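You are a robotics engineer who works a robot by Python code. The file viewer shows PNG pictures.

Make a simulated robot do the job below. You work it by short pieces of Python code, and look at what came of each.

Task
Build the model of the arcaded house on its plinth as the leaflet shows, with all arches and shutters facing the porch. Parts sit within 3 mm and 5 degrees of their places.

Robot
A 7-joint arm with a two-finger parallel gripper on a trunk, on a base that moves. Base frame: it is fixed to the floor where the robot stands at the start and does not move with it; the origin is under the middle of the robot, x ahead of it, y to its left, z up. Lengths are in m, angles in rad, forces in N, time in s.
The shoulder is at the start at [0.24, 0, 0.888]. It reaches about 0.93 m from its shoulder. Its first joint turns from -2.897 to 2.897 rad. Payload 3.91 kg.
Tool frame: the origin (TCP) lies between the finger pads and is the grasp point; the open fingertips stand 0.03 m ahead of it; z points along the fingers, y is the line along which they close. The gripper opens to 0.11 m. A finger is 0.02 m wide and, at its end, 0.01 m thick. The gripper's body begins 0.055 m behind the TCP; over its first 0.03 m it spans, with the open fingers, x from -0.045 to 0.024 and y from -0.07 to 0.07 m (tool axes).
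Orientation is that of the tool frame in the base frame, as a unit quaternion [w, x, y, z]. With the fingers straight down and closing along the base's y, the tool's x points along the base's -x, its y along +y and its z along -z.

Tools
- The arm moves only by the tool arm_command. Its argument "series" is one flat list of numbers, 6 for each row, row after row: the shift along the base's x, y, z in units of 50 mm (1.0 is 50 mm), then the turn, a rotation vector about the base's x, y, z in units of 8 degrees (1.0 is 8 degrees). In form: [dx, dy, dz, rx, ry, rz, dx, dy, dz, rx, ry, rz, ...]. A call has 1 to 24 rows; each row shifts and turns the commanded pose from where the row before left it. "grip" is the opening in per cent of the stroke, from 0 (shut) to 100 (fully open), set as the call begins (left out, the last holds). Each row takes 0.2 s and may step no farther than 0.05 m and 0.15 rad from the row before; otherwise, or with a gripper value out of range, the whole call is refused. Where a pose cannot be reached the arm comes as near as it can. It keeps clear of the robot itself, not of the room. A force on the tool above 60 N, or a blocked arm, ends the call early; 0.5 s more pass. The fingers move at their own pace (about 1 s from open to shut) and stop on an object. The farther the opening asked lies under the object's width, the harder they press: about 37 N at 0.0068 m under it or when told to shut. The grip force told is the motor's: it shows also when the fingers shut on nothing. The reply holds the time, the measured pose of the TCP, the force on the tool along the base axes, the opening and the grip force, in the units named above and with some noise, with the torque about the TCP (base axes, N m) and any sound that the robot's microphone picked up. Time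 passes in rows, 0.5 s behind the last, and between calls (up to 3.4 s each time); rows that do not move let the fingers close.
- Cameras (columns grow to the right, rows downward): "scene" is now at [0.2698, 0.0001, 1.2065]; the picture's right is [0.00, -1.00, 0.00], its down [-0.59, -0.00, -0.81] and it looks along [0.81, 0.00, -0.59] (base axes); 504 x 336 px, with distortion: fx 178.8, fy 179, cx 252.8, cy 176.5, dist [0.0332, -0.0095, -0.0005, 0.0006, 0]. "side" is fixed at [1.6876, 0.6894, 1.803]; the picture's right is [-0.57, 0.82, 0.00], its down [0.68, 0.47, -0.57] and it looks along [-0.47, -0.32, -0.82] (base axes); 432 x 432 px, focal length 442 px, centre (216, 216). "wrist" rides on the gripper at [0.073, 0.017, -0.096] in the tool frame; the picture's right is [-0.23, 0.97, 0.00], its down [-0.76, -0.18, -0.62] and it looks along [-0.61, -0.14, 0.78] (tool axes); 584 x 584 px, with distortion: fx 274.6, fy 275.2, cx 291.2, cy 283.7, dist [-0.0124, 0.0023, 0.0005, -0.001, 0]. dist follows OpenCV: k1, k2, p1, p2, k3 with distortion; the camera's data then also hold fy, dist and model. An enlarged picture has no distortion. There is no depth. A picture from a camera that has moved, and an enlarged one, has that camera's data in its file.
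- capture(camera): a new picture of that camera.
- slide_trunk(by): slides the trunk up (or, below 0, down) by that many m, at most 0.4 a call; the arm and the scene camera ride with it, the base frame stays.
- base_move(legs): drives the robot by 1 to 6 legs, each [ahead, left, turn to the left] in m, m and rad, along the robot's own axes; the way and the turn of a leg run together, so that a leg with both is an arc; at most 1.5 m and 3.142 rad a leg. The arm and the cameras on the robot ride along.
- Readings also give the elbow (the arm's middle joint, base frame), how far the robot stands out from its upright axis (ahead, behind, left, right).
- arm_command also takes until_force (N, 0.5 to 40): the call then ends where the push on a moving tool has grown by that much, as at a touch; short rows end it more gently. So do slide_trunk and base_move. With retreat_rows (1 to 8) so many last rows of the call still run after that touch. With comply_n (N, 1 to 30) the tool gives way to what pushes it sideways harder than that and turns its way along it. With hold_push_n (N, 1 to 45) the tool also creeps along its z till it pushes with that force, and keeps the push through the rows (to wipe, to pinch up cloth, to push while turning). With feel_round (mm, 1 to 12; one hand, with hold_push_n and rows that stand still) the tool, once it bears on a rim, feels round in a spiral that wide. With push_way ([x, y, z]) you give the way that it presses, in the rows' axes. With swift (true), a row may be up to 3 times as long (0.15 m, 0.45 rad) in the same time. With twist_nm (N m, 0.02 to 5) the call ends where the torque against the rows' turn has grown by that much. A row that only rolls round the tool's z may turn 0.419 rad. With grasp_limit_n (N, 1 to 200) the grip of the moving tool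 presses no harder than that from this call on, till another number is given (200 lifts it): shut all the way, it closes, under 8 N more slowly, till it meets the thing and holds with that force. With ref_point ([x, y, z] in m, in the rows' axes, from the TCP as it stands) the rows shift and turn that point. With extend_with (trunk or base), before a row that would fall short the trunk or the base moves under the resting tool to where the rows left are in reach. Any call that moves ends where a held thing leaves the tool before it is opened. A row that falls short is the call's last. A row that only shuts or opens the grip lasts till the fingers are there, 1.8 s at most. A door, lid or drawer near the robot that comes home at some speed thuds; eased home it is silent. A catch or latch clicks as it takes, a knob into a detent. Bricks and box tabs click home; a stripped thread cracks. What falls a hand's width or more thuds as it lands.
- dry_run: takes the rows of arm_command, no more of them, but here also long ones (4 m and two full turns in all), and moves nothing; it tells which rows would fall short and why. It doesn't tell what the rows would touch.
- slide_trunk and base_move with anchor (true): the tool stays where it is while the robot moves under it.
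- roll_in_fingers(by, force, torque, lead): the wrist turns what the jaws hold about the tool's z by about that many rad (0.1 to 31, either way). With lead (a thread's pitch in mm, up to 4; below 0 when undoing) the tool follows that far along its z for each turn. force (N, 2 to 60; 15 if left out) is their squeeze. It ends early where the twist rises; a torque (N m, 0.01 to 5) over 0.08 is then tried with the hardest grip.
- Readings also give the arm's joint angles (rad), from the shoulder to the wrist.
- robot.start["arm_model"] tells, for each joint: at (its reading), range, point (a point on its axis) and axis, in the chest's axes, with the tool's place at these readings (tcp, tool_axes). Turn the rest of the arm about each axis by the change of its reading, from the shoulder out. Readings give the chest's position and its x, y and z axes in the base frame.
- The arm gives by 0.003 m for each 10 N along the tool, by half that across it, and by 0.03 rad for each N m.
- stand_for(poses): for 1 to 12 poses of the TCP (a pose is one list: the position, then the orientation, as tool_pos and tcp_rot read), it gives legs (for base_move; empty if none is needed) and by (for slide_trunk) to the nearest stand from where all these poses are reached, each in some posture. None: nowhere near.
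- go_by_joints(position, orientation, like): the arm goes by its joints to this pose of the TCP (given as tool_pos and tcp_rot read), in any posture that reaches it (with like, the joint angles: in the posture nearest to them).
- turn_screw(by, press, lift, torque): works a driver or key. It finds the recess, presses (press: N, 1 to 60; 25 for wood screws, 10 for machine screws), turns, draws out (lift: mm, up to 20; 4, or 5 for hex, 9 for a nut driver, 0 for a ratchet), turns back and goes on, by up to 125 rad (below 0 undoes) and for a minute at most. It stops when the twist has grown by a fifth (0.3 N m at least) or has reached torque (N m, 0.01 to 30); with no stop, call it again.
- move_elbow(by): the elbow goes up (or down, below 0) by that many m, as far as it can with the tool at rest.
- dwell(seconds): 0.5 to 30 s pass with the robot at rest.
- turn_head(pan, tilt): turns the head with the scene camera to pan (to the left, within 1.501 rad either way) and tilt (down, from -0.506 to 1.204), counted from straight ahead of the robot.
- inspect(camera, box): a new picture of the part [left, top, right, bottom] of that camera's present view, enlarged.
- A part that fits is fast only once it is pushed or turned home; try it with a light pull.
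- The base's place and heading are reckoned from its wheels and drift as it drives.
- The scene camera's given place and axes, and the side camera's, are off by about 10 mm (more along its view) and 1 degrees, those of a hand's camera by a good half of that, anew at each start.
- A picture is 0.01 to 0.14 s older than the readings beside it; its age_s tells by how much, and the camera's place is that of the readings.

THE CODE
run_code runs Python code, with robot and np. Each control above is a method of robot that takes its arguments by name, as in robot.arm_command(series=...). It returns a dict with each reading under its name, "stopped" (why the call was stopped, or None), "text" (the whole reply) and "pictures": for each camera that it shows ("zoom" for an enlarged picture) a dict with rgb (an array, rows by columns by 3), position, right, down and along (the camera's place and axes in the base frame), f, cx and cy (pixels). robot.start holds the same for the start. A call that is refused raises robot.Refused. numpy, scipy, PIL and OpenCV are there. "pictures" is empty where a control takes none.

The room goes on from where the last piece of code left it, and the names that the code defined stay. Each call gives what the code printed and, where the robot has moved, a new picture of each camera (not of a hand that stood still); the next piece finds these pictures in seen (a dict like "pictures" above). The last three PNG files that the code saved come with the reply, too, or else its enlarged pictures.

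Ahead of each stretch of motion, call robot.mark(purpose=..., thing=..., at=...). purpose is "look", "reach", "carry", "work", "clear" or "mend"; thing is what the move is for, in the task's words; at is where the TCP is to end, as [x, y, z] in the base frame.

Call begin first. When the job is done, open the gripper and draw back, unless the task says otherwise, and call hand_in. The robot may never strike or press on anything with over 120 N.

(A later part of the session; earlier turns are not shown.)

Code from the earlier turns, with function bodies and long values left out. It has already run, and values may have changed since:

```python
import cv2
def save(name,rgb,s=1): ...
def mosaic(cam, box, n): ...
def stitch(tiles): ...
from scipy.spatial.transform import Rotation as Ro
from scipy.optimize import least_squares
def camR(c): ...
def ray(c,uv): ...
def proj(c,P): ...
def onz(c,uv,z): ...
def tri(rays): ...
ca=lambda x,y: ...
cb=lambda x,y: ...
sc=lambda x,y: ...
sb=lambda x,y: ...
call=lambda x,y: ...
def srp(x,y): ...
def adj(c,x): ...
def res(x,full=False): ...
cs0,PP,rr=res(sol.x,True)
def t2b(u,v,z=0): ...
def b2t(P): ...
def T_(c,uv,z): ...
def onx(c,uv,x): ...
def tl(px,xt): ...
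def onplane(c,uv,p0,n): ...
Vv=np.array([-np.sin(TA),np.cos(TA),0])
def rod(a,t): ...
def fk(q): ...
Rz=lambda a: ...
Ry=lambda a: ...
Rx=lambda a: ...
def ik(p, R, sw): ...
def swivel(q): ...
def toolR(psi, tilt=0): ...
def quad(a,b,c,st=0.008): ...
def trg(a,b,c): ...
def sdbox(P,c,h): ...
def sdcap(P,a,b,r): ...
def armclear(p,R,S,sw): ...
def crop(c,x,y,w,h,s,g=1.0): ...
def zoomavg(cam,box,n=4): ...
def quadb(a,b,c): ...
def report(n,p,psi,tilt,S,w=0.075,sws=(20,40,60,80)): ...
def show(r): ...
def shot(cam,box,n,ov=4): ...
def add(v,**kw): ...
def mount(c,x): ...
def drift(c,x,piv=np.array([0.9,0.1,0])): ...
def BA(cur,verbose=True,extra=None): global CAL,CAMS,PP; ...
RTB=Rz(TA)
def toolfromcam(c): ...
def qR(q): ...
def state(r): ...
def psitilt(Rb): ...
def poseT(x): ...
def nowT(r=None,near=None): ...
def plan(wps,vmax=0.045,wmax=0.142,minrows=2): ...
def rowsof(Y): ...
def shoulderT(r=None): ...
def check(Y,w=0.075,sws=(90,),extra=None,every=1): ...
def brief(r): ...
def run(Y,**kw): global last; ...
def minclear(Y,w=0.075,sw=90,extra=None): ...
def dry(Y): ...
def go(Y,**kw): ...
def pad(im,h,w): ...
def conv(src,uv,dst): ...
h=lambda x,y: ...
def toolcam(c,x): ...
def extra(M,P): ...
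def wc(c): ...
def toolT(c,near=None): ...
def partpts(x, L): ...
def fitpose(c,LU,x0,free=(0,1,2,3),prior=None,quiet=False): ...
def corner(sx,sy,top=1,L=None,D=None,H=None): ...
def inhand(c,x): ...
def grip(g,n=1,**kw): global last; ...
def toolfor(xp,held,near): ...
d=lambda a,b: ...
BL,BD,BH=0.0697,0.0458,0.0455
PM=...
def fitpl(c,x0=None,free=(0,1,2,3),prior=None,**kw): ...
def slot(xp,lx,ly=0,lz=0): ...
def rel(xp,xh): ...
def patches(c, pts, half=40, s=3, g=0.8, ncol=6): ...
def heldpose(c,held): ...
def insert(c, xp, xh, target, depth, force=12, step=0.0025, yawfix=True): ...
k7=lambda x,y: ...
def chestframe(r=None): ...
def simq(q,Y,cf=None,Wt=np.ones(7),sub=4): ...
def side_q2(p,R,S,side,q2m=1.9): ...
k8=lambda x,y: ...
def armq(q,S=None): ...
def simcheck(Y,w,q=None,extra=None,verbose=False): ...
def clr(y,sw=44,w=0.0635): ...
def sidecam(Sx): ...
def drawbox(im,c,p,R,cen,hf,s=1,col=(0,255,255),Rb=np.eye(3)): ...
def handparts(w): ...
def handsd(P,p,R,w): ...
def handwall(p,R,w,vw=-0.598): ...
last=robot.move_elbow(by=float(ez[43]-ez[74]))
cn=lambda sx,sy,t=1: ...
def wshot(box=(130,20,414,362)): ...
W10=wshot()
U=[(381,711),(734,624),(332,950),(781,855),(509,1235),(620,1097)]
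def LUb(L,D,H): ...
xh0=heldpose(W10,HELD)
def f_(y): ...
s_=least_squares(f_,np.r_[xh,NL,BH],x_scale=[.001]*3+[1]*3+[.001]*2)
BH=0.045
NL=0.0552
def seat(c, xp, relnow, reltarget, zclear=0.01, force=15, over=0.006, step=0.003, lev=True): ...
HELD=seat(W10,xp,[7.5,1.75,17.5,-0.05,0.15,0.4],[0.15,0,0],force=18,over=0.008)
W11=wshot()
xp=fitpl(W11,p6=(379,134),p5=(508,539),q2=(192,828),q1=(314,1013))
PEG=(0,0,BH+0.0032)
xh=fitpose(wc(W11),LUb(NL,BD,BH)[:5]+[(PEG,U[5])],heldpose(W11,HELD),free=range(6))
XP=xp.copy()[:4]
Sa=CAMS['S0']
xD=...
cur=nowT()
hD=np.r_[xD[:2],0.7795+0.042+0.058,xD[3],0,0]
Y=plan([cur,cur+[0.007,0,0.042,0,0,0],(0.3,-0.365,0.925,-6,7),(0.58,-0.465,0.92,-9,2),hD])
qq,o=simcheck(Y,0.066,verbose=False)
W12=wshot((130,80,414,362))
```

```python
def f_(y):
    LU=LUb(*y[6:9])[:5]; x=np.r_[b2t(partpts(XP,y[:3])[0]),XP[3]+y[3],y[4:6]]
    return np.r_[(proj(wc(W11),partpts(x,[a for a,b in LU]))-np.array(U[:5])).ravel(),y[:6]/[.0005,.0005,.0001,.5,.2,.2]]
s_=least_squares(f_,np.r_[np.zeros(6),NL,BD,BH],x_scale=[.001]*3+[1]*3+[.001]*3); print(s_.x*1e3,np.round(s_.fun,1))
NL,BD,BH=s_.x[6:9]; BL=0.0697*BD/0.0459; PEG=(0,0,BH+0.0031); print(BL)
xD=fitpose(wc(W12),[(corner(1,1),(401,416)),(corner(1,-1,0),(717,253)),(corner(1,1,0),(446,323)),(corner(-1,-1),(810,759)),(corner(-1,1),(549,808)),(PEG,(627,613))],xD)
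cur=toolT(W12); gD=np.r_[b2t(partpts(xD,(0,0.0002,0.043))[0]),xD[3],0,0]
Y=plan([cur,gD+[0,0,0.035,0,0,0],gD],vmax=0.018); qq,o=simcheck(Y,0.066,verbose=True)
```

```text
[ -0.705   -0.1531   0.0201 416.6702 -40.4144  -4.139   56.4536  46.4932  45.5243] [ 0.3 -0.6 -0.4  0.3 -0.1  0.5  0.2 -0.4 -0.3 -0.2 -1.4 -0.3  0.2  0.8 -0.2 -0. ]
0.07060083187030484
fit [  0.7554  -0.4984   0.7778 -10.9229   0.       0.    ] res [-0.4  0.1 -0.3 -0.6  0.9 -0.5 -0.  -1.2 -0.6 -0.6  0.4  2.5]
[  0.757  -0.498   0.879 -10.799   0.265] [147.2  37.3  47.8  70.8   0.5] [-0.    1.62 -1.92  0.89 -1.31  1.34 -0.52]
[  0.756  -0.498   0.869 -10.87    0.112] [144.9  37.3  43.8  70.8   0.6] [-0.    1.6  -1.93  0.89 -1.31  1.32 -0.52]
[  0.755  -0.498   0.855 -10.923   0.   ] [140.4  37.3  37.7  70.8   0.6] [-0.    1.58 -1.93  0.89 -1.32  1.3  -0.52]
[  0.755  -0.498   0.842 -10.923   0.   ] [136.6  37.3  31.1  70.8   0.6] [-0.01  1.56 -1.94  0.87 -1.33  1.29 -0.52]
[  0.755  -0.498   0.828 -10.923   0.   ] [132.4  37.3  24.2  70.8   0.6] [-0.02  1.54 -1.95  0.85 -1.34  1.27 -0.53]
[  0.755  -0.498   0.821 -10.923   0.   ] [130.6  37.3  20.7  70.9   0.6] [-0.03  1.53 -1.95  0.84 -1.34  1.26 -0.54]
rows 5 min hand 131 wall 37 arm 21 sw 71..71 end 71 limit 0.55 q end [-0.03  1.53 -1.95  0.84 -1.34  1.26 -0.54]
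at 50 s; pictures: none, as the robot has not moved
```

```python
BL,BD,BH,NL=0.070,0.046,0.0452,0.0555; PEG=(0,0,BH+0.0028)
for k in PM:
    if k in('A','E','D'): PM[k]=(PM[k][0],0,BH+0.0028)
    elif k.startswith('plc'): PM[k]=(*PM[k][:2],-0.0008)
    else: PM[k]=(*PM[k][:2],0.0029)
XP=fitpl(W11,p6=(379,134),p5=(508,539),q2=(192,828),q1=(314,1013))[:4]
xD=fitpose(wc(W12),[(corner(1,1),(401,416)),(corner(1,-1,0),(717,253)),(corner(1,1,0),(446,323)),(corner(-1,-1),(810,759)),(corner(-1,1),(549,808)),(PEG,(627,613))],xD)
gD=np.r_[b2t(partpts(xD,(0,0.0002,0.044))[0]),xD[3],0,0]
Y=plan([cur,gD+[0,0,0.035,0,0,0],gD],vmax=0.018)
go(Y); grip(0)
HELD=(np.array([0,0,0.044]),np.diag([1.,-1,-1]))
hov=toolfor(slot(XP,0.0637+0.007,0,0.016),HELD,0); cur=nowT()
Y=plan([cur,cur+[-0.008,0.004,0.05,0,0,0],(0.66,-0.46,0.905,-10,0),(0.42,-0.365,0.905,-6,0),(0.29,-0.345,0.872,hov[3],0),hov])
qq,o=simcheck(Y,0.046,verbose=True); print(dry(Y))
```

```text
fit [ 0.1747 -0.3372  0.7954 -4.8177  0.      0.    ] res [ 0.2 -0.  -0.2  0.2 -0.7 -0.2  0.8 -0. ]
fit [  0.756   -0.4987   0.7796 -10.9195   0.       0.    ] res [-0.3  0.2 -0.6 -0.6  1.1 -0.6 -0.2 -0.8 -0.4 -0.3  0.4  1.9]
stopped: None | t 50.7 T [  0.7544  -0.4983   0.8225 -10.7847  -0.3625  -0.0069] F [-0.3, 1.6, 0.7] tq [0.01, -0.01, -0.02] w 0.0663 0.1 
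 q [-0.021  1.531 -1.946  0.841 -1.342  1.262 -0.538] sw 71 shoulder [0.4755 0.1146 1.1548]
  > joints allow a turn about the tool's z of: [3.665, -2.443]
stopped: None | t 52.3 T [  0.7542  -0.4985   0.8226 -11.0392  -0.2543   0.032 ] F [1.0, 0.1, -0.5] tq [0.01, -0.04, -0.01] w 0.0452 36.5 
 q [-0.021  1.531 -1.946  0.843 -1.342  1.262 -0.532] sw 71 shoulder [0.4755 0.1146 1.1548]
  > mean force: [0.08, 0.35, 0.01]
  > joints allow a turn about the tool's z of: [3.665, -2.443]
[  0.754  -0.498   0.823 -11.039  -0.254] [141.2  37.1  21.4  71.2   0.6] [-0.02  1.53 -1.95  0.84 -1.34  1.26 -0.53]
[  0.752  -0.497   0.852 -11.039  -0.254] [148.6  38.3  36.5  71.    0.6] [ 0.01  1.58 -1.93  0.9  -1.33  1.29 -0.51]
[  0.732  -0.489   0.886 -10.922  -0.21 ] [141.9  46.9  57.6  70.4   0.5] [ 0.1   1.65 -1.92  1.04 -1.32  1.31 -0.47]
[  0.696  -0.474   0.9   -10.477  -0.073] [125.2  61.5  72.7  69.6   0.5] [ 0.22  1.7  -1.91  1.22 -1.32  1.3  -0.44]
[ 0.657 -0.459  0.905 -9.963  0.   ] [116.   76.8  83.5  68.8   0.4] [ 0.34  1.74 -1.91  1.36 -1.32  1.28 -0.43]
[ 0.619 -0.442  0.905 -9.366  0.   ] [109.5  93.4  92.3  68.1   0.4] [ 0.45  1.77 -1.91  1.49 -1.34  1.26 -0.43]
[ 0.581 -0.425  0.905 -8.687  0.   ] [117.  110.9 101.5  67.4   0.4] [ 0.56  1.79 -1.91  1.6  -1.35  1.23 -0.44]
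[ 0.542 -0.408  0.905 -7.974  0.   ] [138.  128.4 111.3  66.7   0.4] [ 0.67  1.81 -1.91  1.7  -1.36  1.21 -0.47]
[ 0.504 -0.392  0.905 -7.266  0.   ] [155.7 144.9 111.8  66.1   0.3] [ 0.77  1.83 -1.91  1.78 -1.37  1.19 -0.52]
[ 0.465 -0.377  0.905 -6.607  0.   ] [141.6 159.4 107.1  65.5   0.3] [ 0.88  1.85 -1.91  1.83 -1.38  1.18 -0.58]
[ 0.424 -0.366  0.905 -6.049  0.   ] [130.6 170.9 103.3  65.1   0.3] [ 0.97  1.86 -1.92  1.87 -1.38  1.17 -0.65]
[ 0.383 -0.358  0.901 -5.557  0.   ] [123.4 179.4  92.9  64.8   0.3] [ 1.06  1.86 -1.93  1.87 -1.39  1.16 -0.74]
[ 0.344 -0.351  0.89  -5.109  0.   ] [120.1 186.3  78.3  64.6   0.3] [ 1.13  1.84 -1.95  1.86 -1.4   1.14 -0.83]
[ 0.304 -0.346  0.877 -4.842  0.   ] [117.3 191.1  62.9  64.4   0.3] [ 1.19  1.82 -1.97  1.83 -1.41  1.13 -0.93]
[ 0.265 -0.344  0.863 -4.818  0.   ] [112.5 193.5  48.3  64.4   0.4] [ 1.23  1.79 -2.    1.77 -1.42  1.12 -1.03]
[ 0.245 -0.343  0.855 -4.818  0.   ] [111.  194.1  40.5  64.5   0.4] [ 1.25  1.78 -2.01  1.73 -1.42  1.11 -1.08]
rows 15 min hand 109 wall 37 arm 21 sw 64..71 end 64 limit 0.31 q end [ 1.25  1.78 -2.01  1.73 -1.42  1.11 -1.08]
every row is in reach
at 52 s; pictures: scene, wrist, side
```

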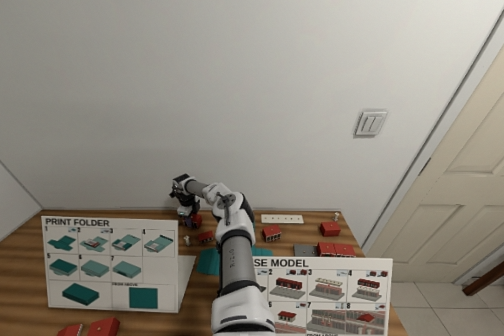

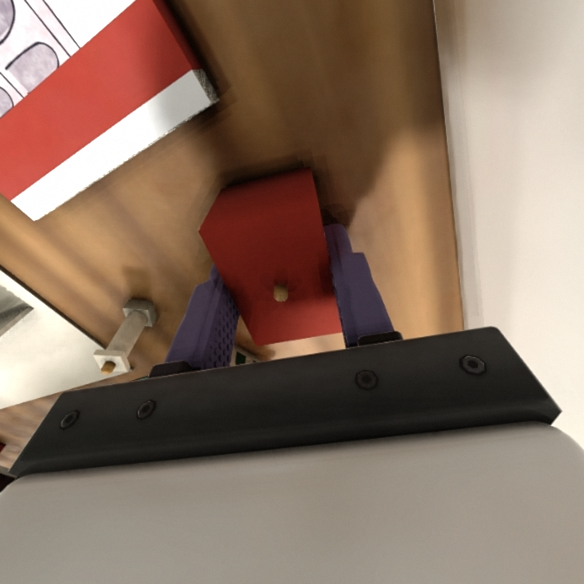

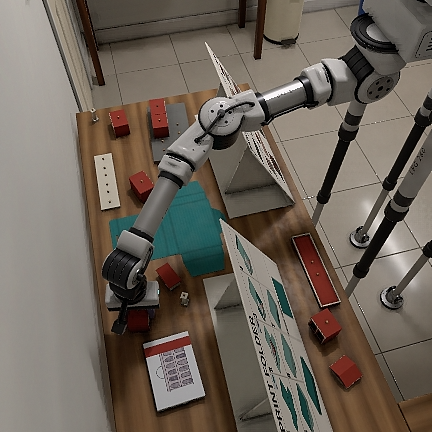

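```python
robot.mark(purpose='carry',thing='second arcade block',at=poseT(toolfor(slot(XP,0.0637),HELD,0))[0].tolist())
go(Y)
W13=wshot((10,20,436,362)); save('w.png',W13['rgb'])
```

```text
stopped: None | t 55.8 T [ 0.2468 -0.3448  0.8561 -4.6967  0.2376 -0.2733] F [-0.1, -0.5, -0.5] tq [-0.03, 0.01, 0.0] w 0.0452 36.6 
 q [ 1.243  1.791 -2.019  1.73  -1.408  1.098 -1.08 ] sw 63 shoulder [0.4755 0.1146 1.1547]
  > joints allow a turn about the tool's z of: [4.363, -1.92]
at 56 s; pictures: scene, wrist, side, w.png
```

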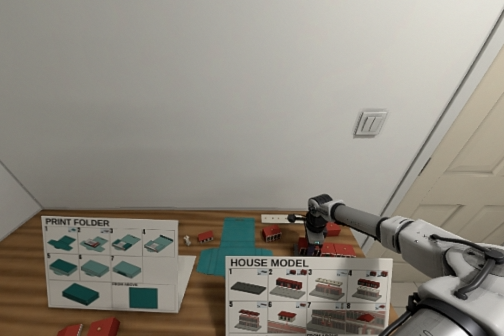

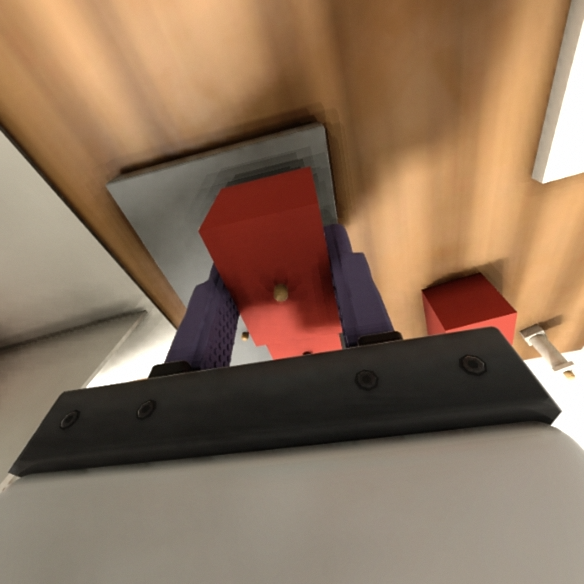

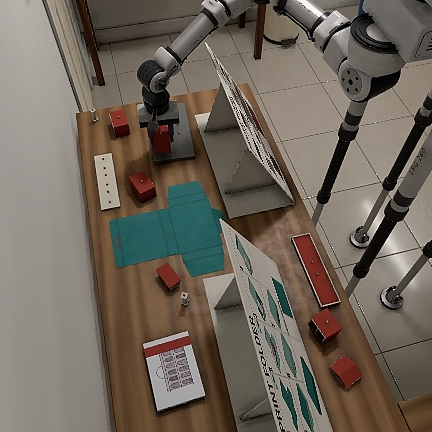

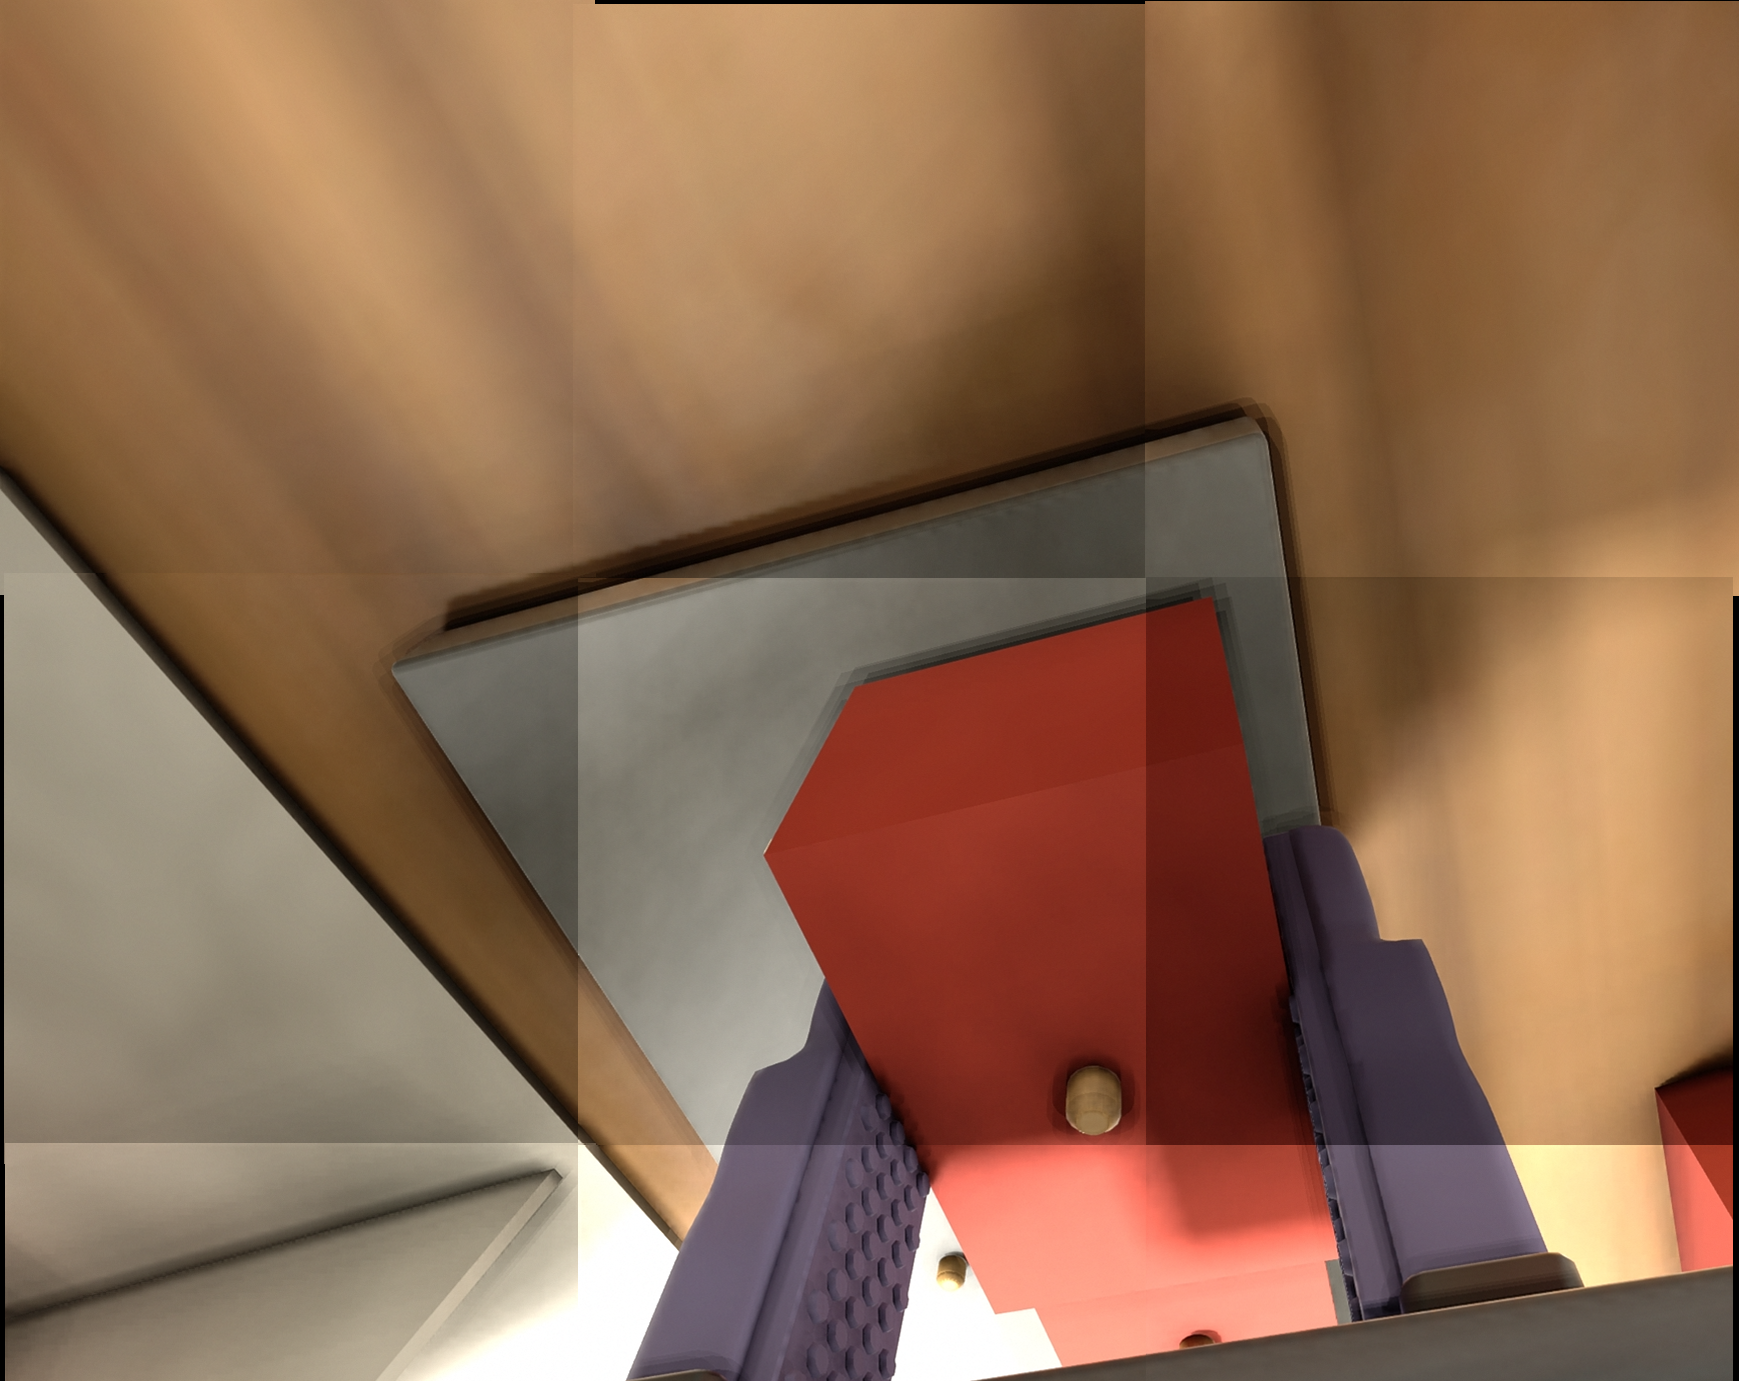

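```python
xp=fitpl(W13,plc3=(392,668),plc2=(1266,434),q1=(951,1272))
LUh=[(corner(1,1,0),(854,686)),(corner(1,-1,0),(1212,597)),(corner(1,1),(764,855)),(corner(1,-1),(1244,744)),(corner(-1,1),(996,1313)),(PEG,(1093,1100))]
xh=fitpose(wc(W13),LUh,heldpose(W13,HELD),free=range(6)); print(rel(xp,xh))
def overlay(c,items,s=1,cam=None,g=0.8):
    im=cv2.resize(c['rgb'],None,fx=s,fy=s,interpolation=cv2.INTER_CUBIC); im=(255*(im/255.)**g).astype(np.uint8); cam=cam or wc(c)
    for x,cen,hf,col in items:
        x=np.r_[x,np.zeros(6-len(x))]
        drawbox(im,cam,t2b(*x[:3]),RTB@Ro.from_euler('ZYX',x[3:],degrees=True).as_matrix(),np.array(cen),np.array(hf),s,col)
    return im
im=overlay(W13,[(xp,(0,0,BH/2),(NL/2,BD/2,BH/2),(0,255,0)),(xp,(0,0.0271,-0.008),(0.119,0.062,0.008),(0,255,255)),(xh,(0,0,BH/2),(BL/2,BD/2,BH/2),(255,255,0))])
save('o.png',im[380:,350:1450])
```

```text
fit [ 0.1747 -0.3375  0.7963 -4.7769  0.      0.    ] res [ 0.3 -1.5 -0.9  0.4  1.2  1.4]
fit [ 0.2459 -0.3449  0.8132 -4.4797  0.3587 -0.1747] res [ 1.1 -0.1 -1.2 -0.9  0.7 -0.2 -0.5 -0.5 -1.  -0.2  0.7  1.8]
[71.5493 -1.4962 16.8245  0.2972  0.3587 -0.1747]
at 56 s; pictures: o.png
```

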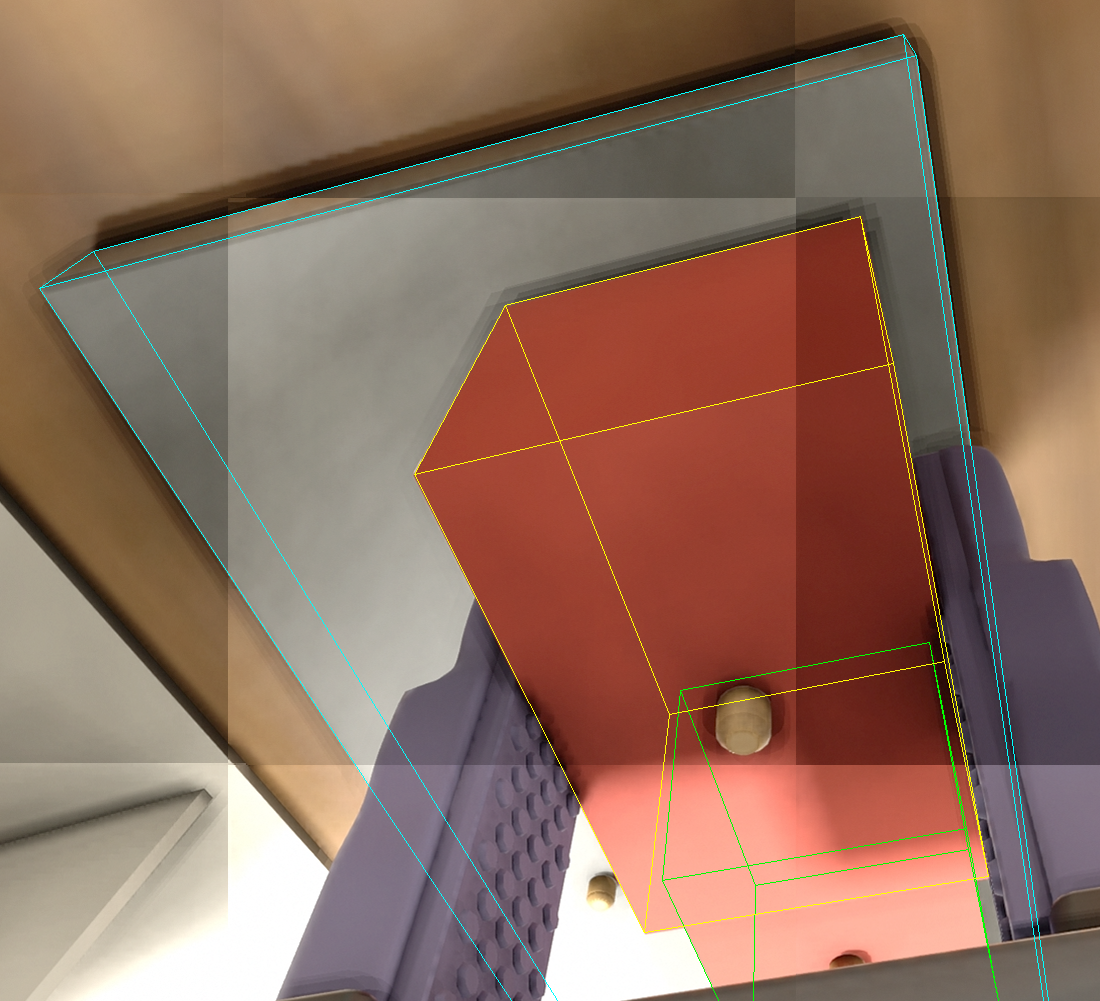

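```python
HELD=seat(W13,xp,rel(xp,xh),[63.8,0,0],force=15,over=0.007)
W14=wshot((10,20,436,362)); save('w.png',W14['rgb'][350:,200:1500])
```

```text
stopped: None | t 57.8 T [ 0.2376 -0.3425  0.8378 -5.2694 -0.2556  0.0192] F [-2.7, -1.2, 10.1] tq [0.24, 0.09, 0.03] w 0.0452 36.5 
 q [ 1.244  1.758 -2.044  1.702 -1.422  1.082 -1.096] sw 64 shoulder [0.4755 0.1153 1.1551]
  > joints allow a turn about the tool's z of: [4.363, -1.92]
rows 9 sank mm 18.3 expected 16.8
at 58 s; pictures: scene, wrist, side, w.png
```

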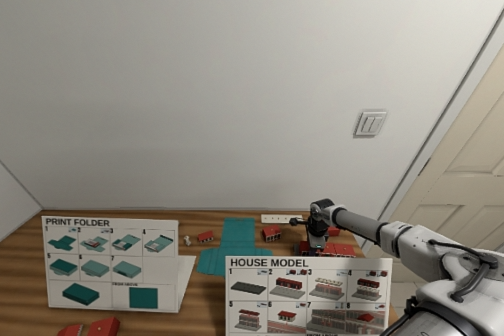

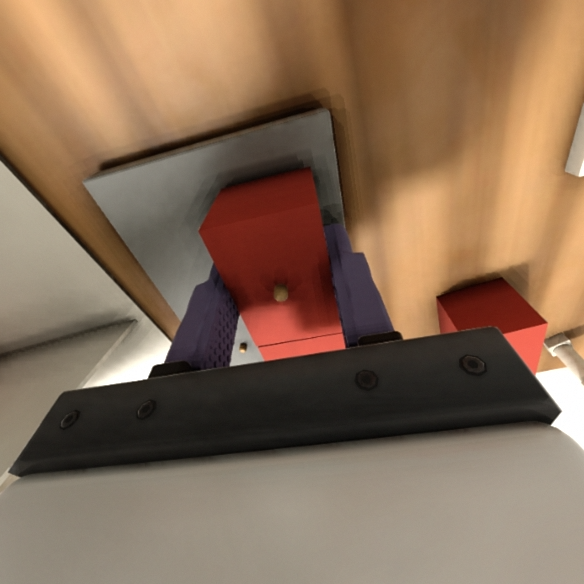

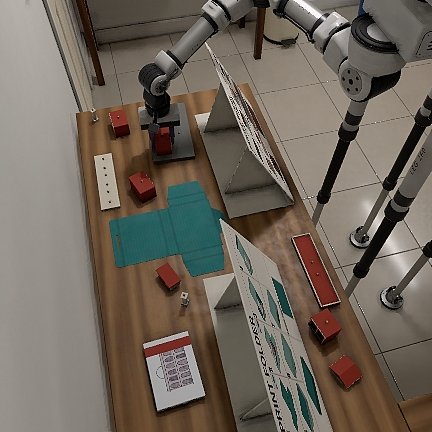

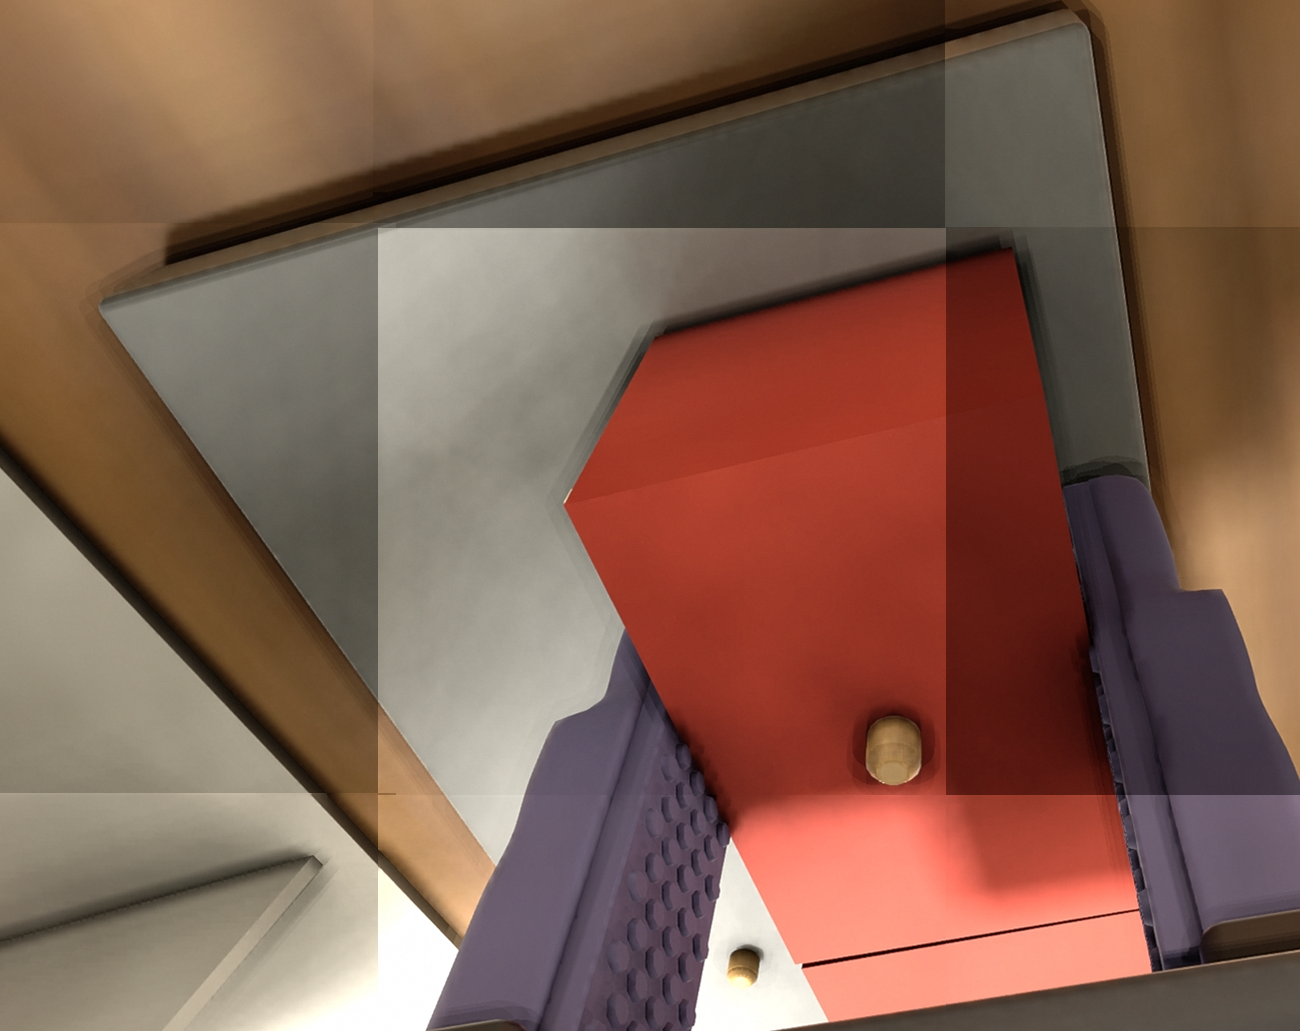

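```python
o_=lambda x,y:(x+200,y+350)
xp=fitpl(W14,plc3=o_(100,306),plc2=o_(1089,28),q1=o_(743,966))
xh=fitpose(wc(W14),LUh,heldpose(W14,HELD),free=range(6),quiet=True); print('seated rel',rel(xp,xh))
Sa=CAMS['S0']; SL,SD,SH=0.2035,0.052,0.010
xS=fitpose(Sa,[((-SL/2,-SD/2,SH),(133,506)),((-SL/2,SD/2,SH),(236,487)),((SL/2,SD/2,SH),(289,805)),((SL/2,-SD/2,SH),(176,826))],(0.3227,-0.5267,0.7795,0),free=(0,1,3))
print('switch',b2t(onplane(mount(seen['scene'],CAL['scene']),(370,123),t2b(0,-0.6,0),Vv)))
robot.mark(purpose='clear',thing='second arcade block',at=poseT(nowT()+[0,0,0.045,0,0,0])[0].tolist())
grip(64)
cur=nowT(); hS=np.r_[xS[0],xS[1]+0.005,0.7795+0.032+0.035,xS[3],0,0]
Y=plan([cur,cur+[0.002,-0.002,0.046,0,0,0],(0.265,-0.41,0.90,-3,0),(0.305,-0.495,0.882,-1,0),hS],vmax=0.04)
qq,o=simcheck(np.vstack([Y,hS-[0,0.005,0.035,0,0,0]]),0.0704,verbose=True); print(dry(Y))
```

```text
fit [ 0.175  -0.3367  0.7958 -4.9408  0.      0.    ] res [ 0.9 -1.5 -1.1 -0.   0.5  2.3]
seated rel [63.912   0.7915 -0.7101 -0.1442 -0.0269  0.1737]
fit [ 0.3227 -0.5264  0.7795 -0.3974  0.      0.    ] res [-0.3 -0.6  0.3 -0.7 -0.2 -0.3  0.2  1.4]
switch [ 0.026  -0.6     1.2462]
stopped: None | t 59.0 T [ 0.2384 -0.3416  0.8365 -5.2694 -0.2556  0.0192] F [-0.8, -0.2, -0.6] tq [-0.02, 0.0, 0.0] w 0.0703 0.3 
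 q [ 1.244  1.758 -2.044  1.703 -1.422  1.08  -1.096] sw 64 shoulder [0.4755 0.1146 1.1547]
  > mean force: [-0.24, -0.11, 0.79]
  > joints allow a turn about the tool's z of: [4.363, -1.92]
[ 0.238 -0.342  0.836 -5.269 -0.256] [ 98.2 195.4  28.2  63.6   0.4] [ 1.24  1.76 -2.04  1.7  -1.42  1.08 -1.1 ]
[ 0.239 -0.342  0.862 -5.269 -0.256] [105.9 195.   46.7  63.5   0.4] [ 1.26  1.8  -2.01  1.72 -1.39  1.11 -1.1 ]
[ 0.245 -0.356  0.891 -4.841 -0.193] [124.7 181.   72.2  63.9   0.3] [ 1.24  1.83 -1.97  1.7  -1.34  1.16 -1.11]
[ 0.257 -0.39   0.899 -3.631 -0.042] [156.1 147.5  86.7  64.8   0.4] [ 1.15  1.81 -1.95  1.6  -1.32  1.19 -1.14]
[ 0.271 -0.424  0.899 -2.618  0.   ] [190.  113.6  85.6  65.7   0.4] [ 1.05  1.79 -1.95  1.48 -1.31  1.22 -1.17]
[ 0.286 -0.458  0.894 -1.829  0.   ] [224.1  80.6  82.2  66.6   0.4] [ 0.95  1.75 -1.95  1.35 -1.3   1.25 -1.21]
[ 0.302 -0.489  0.885 -1.127  0.   ] [257.3  49.2  74.1  67.5   0.5] [ 0.85  1.7  -1.96  1.21 -1.3   1.26 -1.25]
[ 0.317 -0.513  0.862 -0.58   0.   ] [281.5  25.4  56.9  68.2   0.5] [ 0.75  1.64 -1.97  1.08 -1.31  1.26 -1.28]
[ 0.323 -0.521  0.846 -0.397  0.   ] [289.   17.4  44.7  68.4   0.6] [ 0.71  1.61 -1.98  1.02 -1.31  1.25 -1.3 ]
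[ 0.323 -0.526  0.812 -0.397  0.   ] [291.   12.4  21.9  68.7   0.6] [ 0.68  1.55 -1.99  0.94 -1.33  1.22 -1.33]
rows 9 min hand 98 wall 12 arm 22 sw 64..69 end 69 limit 0.33 q end [ 0.68  1.55 -1.99  0.94 -1.33  1.22 -1.33]
every row is in reach
at 59 s; pictures: scene, wrist, side
```

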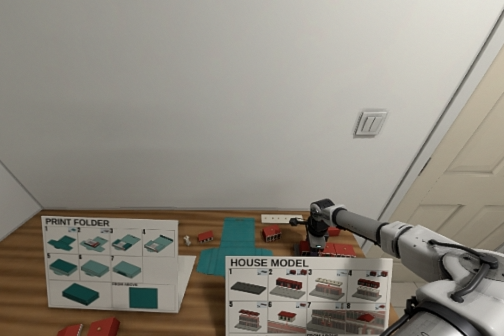

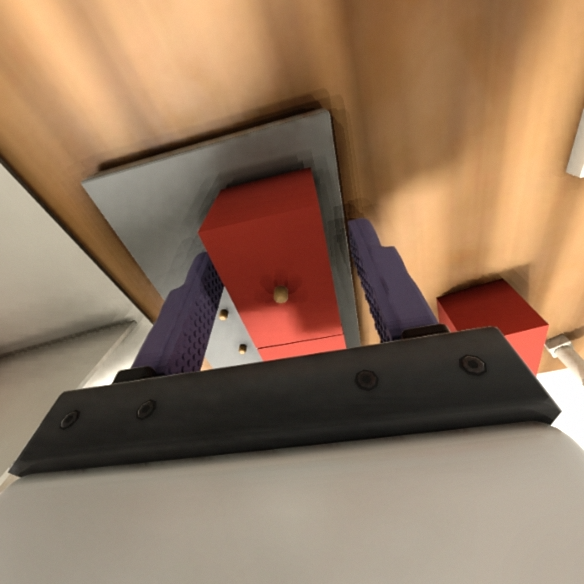

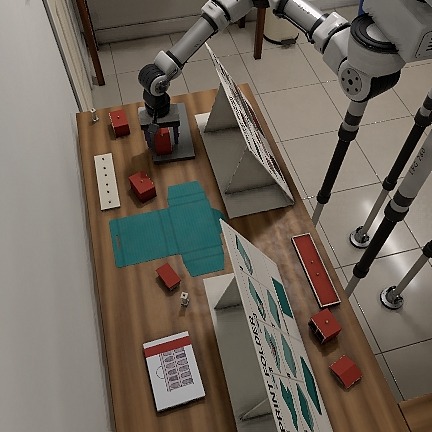

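```python
Y=plan([cur,cur+[0.001,-0.001,0.052,0,0,0],(0.265,-0.41,0.905,-3,0),(0.305,-0.495,0.882,-1,0),hS],vmax=0.036)
print(np.round(Y[:4,:3],3))
robot.mark(purpose='reach',thing='white slab',at=poseT(hS-[0,0.005,0.035,0,0,0])[0].tolist())
go(Y)
W15=wshot((130,0,414,362)); save('w.png',W15['rgb'])
```

```text
[[ 0.238 -0.342  0.836]
 [ 0.239 -0.342  0.86 ]
 [ 0.24  -0.345  0.892]
 [ 0.251 -0.375  0.902]]
stopped: None | t 61.3 T [ 0.3216 -0.5221  0.8433 -0.2879 -0.1521  0.056 ] F [-0.4, 0.2, 0.0] tq [0.01, 0.02, 0.01] w 0.0703 0.1 
 q [ 0.714  1.602 -1.972  1.014 -1.321  1.251 -1.302] sw 69 shoulder [0.4753 0.1147 1.1547]
  > joints allow a turn about the tool's z of: [4.363, -1.571]
at 61 s; pictures: scene, wrist, side, w.png
```

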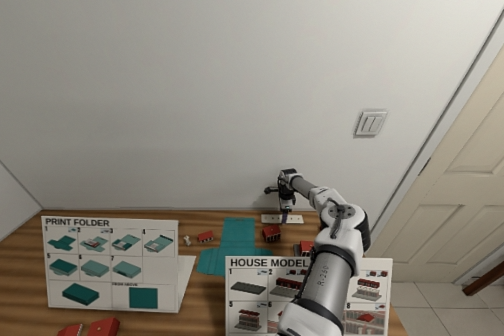

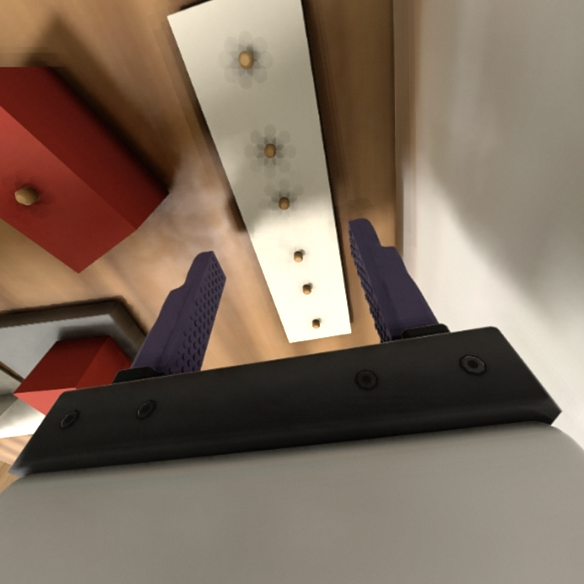

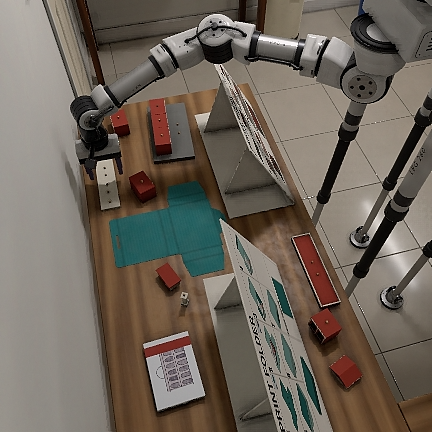

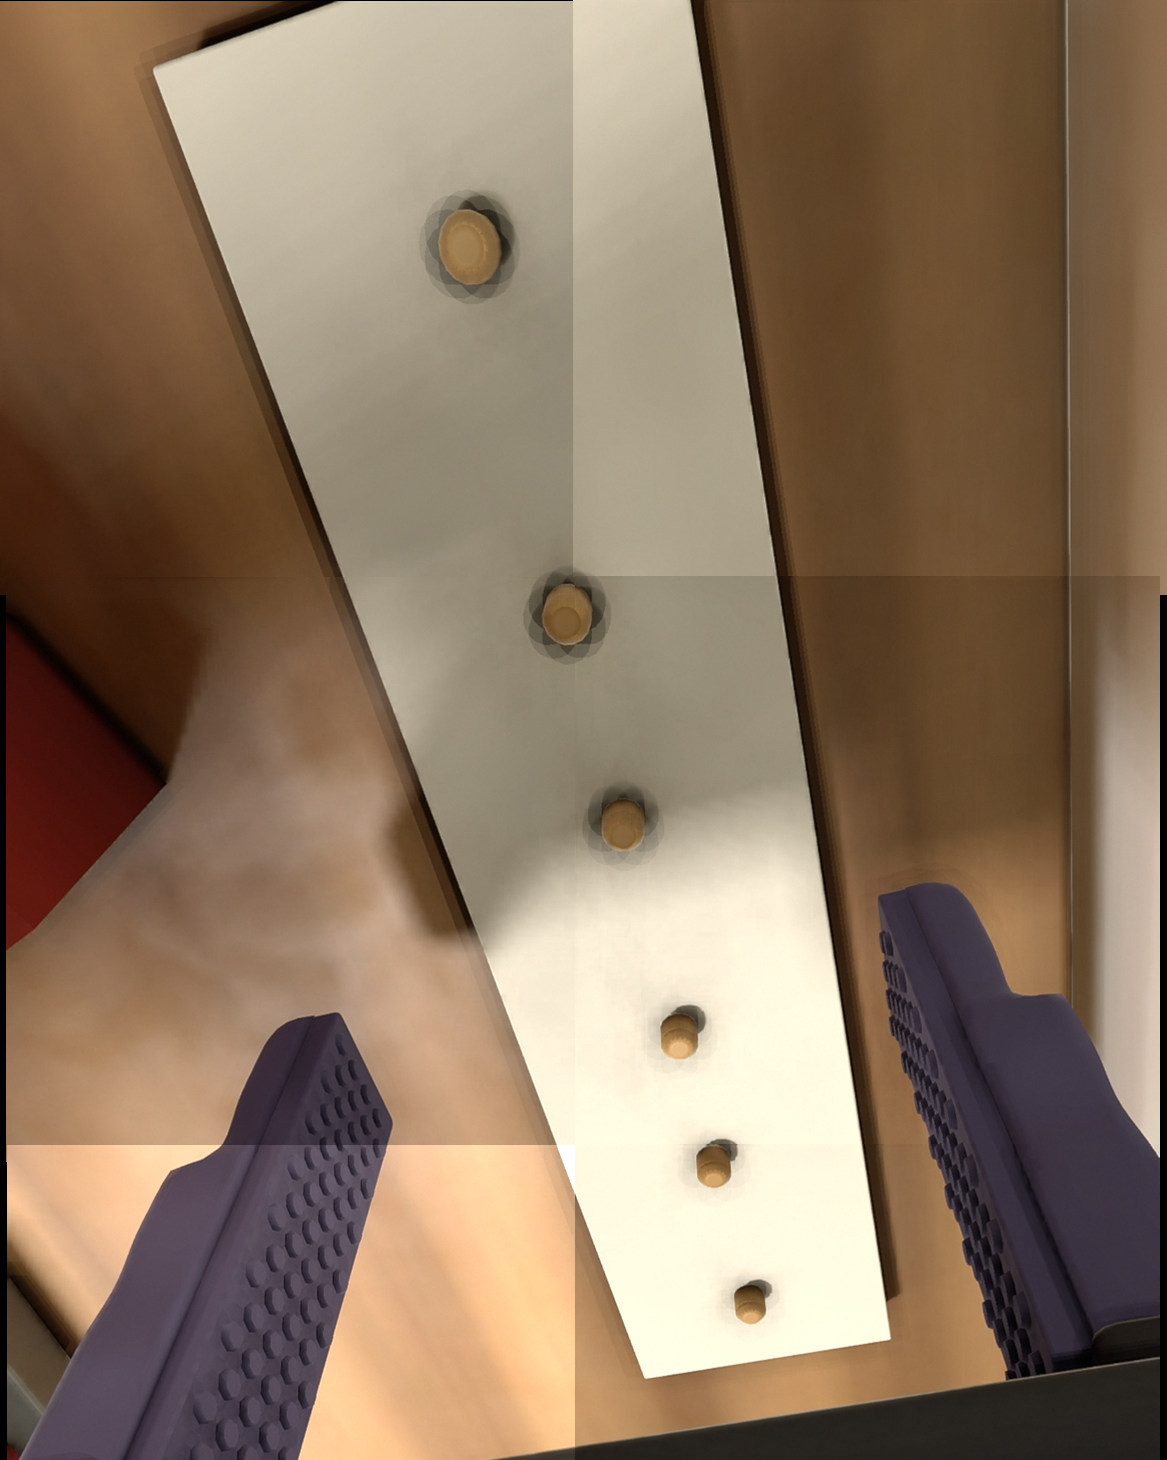

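```python
SM={f's{i+1}':(x,0,SH+0.0029) for i,x in enumerate((-.0817,-.04566,-.01795,.01795,.04566,.0817))}
SM.update(mm=(-SL/2,-SD/2,SH),mp=(-SL/2,SD/2,SH),pp=(SL/2,SD/2,SH),pm=(SL/2,-SD/2,SH))
def fitm(M,c,x0,free=(0,1,2,3),prior=None,**kw): return fitpose(wc(c),[(M[k],v) for k,v in kw.items()],x0,free,prior)
kw=dict(s6=(470,247),s5=(567,614),s4=(623,825),s3=(679,1037),s2=(714,1167),s1=(750,1305),pp=(153,69),mp=(646,1378),mm=(891,1339))
xS=fitm(SM,W15,xS,**kw); fitm(SM,W15,xS,free=range(6),**kw)
cur=toolT(W15); print(cur)
print('table edge',[b2t(onz(wc(W15),p,xS[2])) for p in [(1066,50),(1072,900)]])
Sx=shot('side',[60,85,132,190],(72,72)); save('sx.png',Sx['rgb'],1.4)
```

```text
fit [ 0.3221 -0.527   0.7799 -0.3574  0.      0.    ] res [ 0.4  0.3  0.7  0.8  0.3  0.   0.3 -0.5 -0.3 -0.5  0.2 -0.4 -0.9 -0.1 -1.5  0.3  0.8 -0.3]
fit [ 0.3221 -0.527   0.7798 -0.3442  0.0615 -0.2596] res [ 0.1  0.1  0.4  0.5  0.1 -0.2  0.1 -0.6 -0.4 -0.5  0.2 -0.2 -0.4  0.1 -1.4  0.2  1.1  0.4]
[ 0.3221 -0.5218  0.8426 -0.2895 -0.1737 -0.0108]
table edge [array([ 0.4046, -0.5912,  0.7799]), array([ 0.3058, -0.5915,  0.7799])]
at 61 s; pictures: sx.png
```

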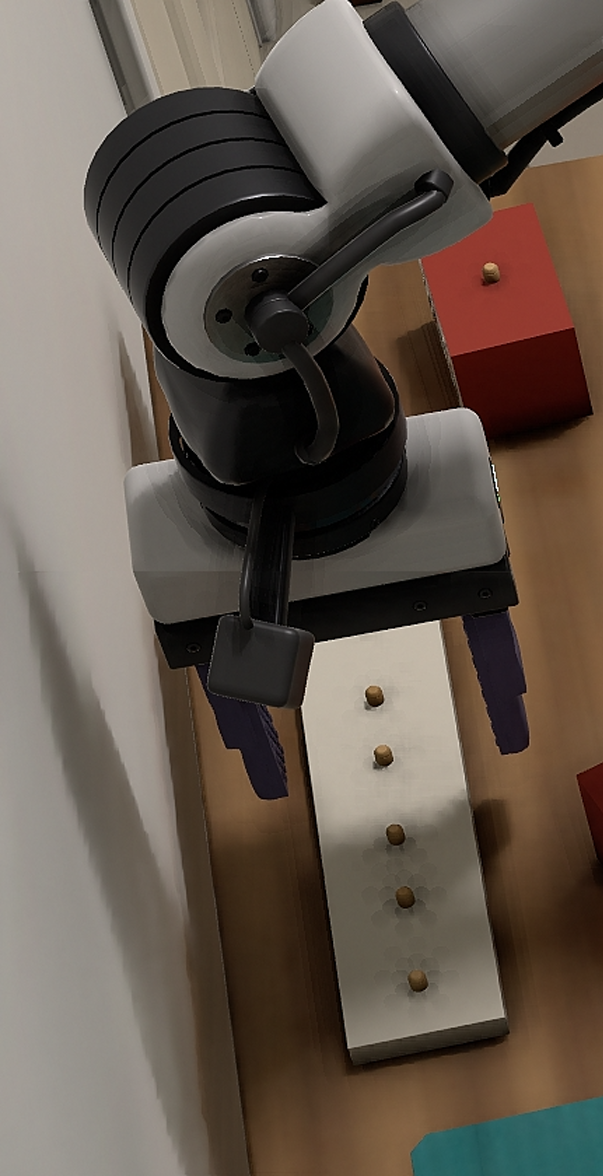

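```python
gS=np.r_[xS[:2],xS[2]+0.0322,xS[3],0,0]
Y=plan([cur,gS+[0,0.0005,0.016,0,0,0],gS],vmax=0.009)
go(Y)
Wg=wshot((130,0,414,362)); save('w.png',Wg['rgb'],0.6)
x_=np.r_[xS]; pts={k:proj(wc(Wg),partpts(xS,SM[k]))[0] for k in ('s6','s5','s4','s3','s2','s1')}
save('p.png',patches(Wg,pts,half=50,s=2))
```

```text
stopped: None | t 62.6 T [ 0.3233 -0.528   0.8117 -0.2879 -0.1521  0.056 ] F [0.2, -0.4, -0.7] tq [0.02, 0.01, 0.01] w 0.0703 0.1 
 q [ 0.677  1.545 -1.986  0.937 -1.335  1.222 -1.332] sw 69 shoulder [0.4754 0.1145 1.1547]
  > joints allow a turn about the tool's z of: [4.363, -1.571]
at 63 s; pictures: scene, wrist, side, w.png, p.png
```

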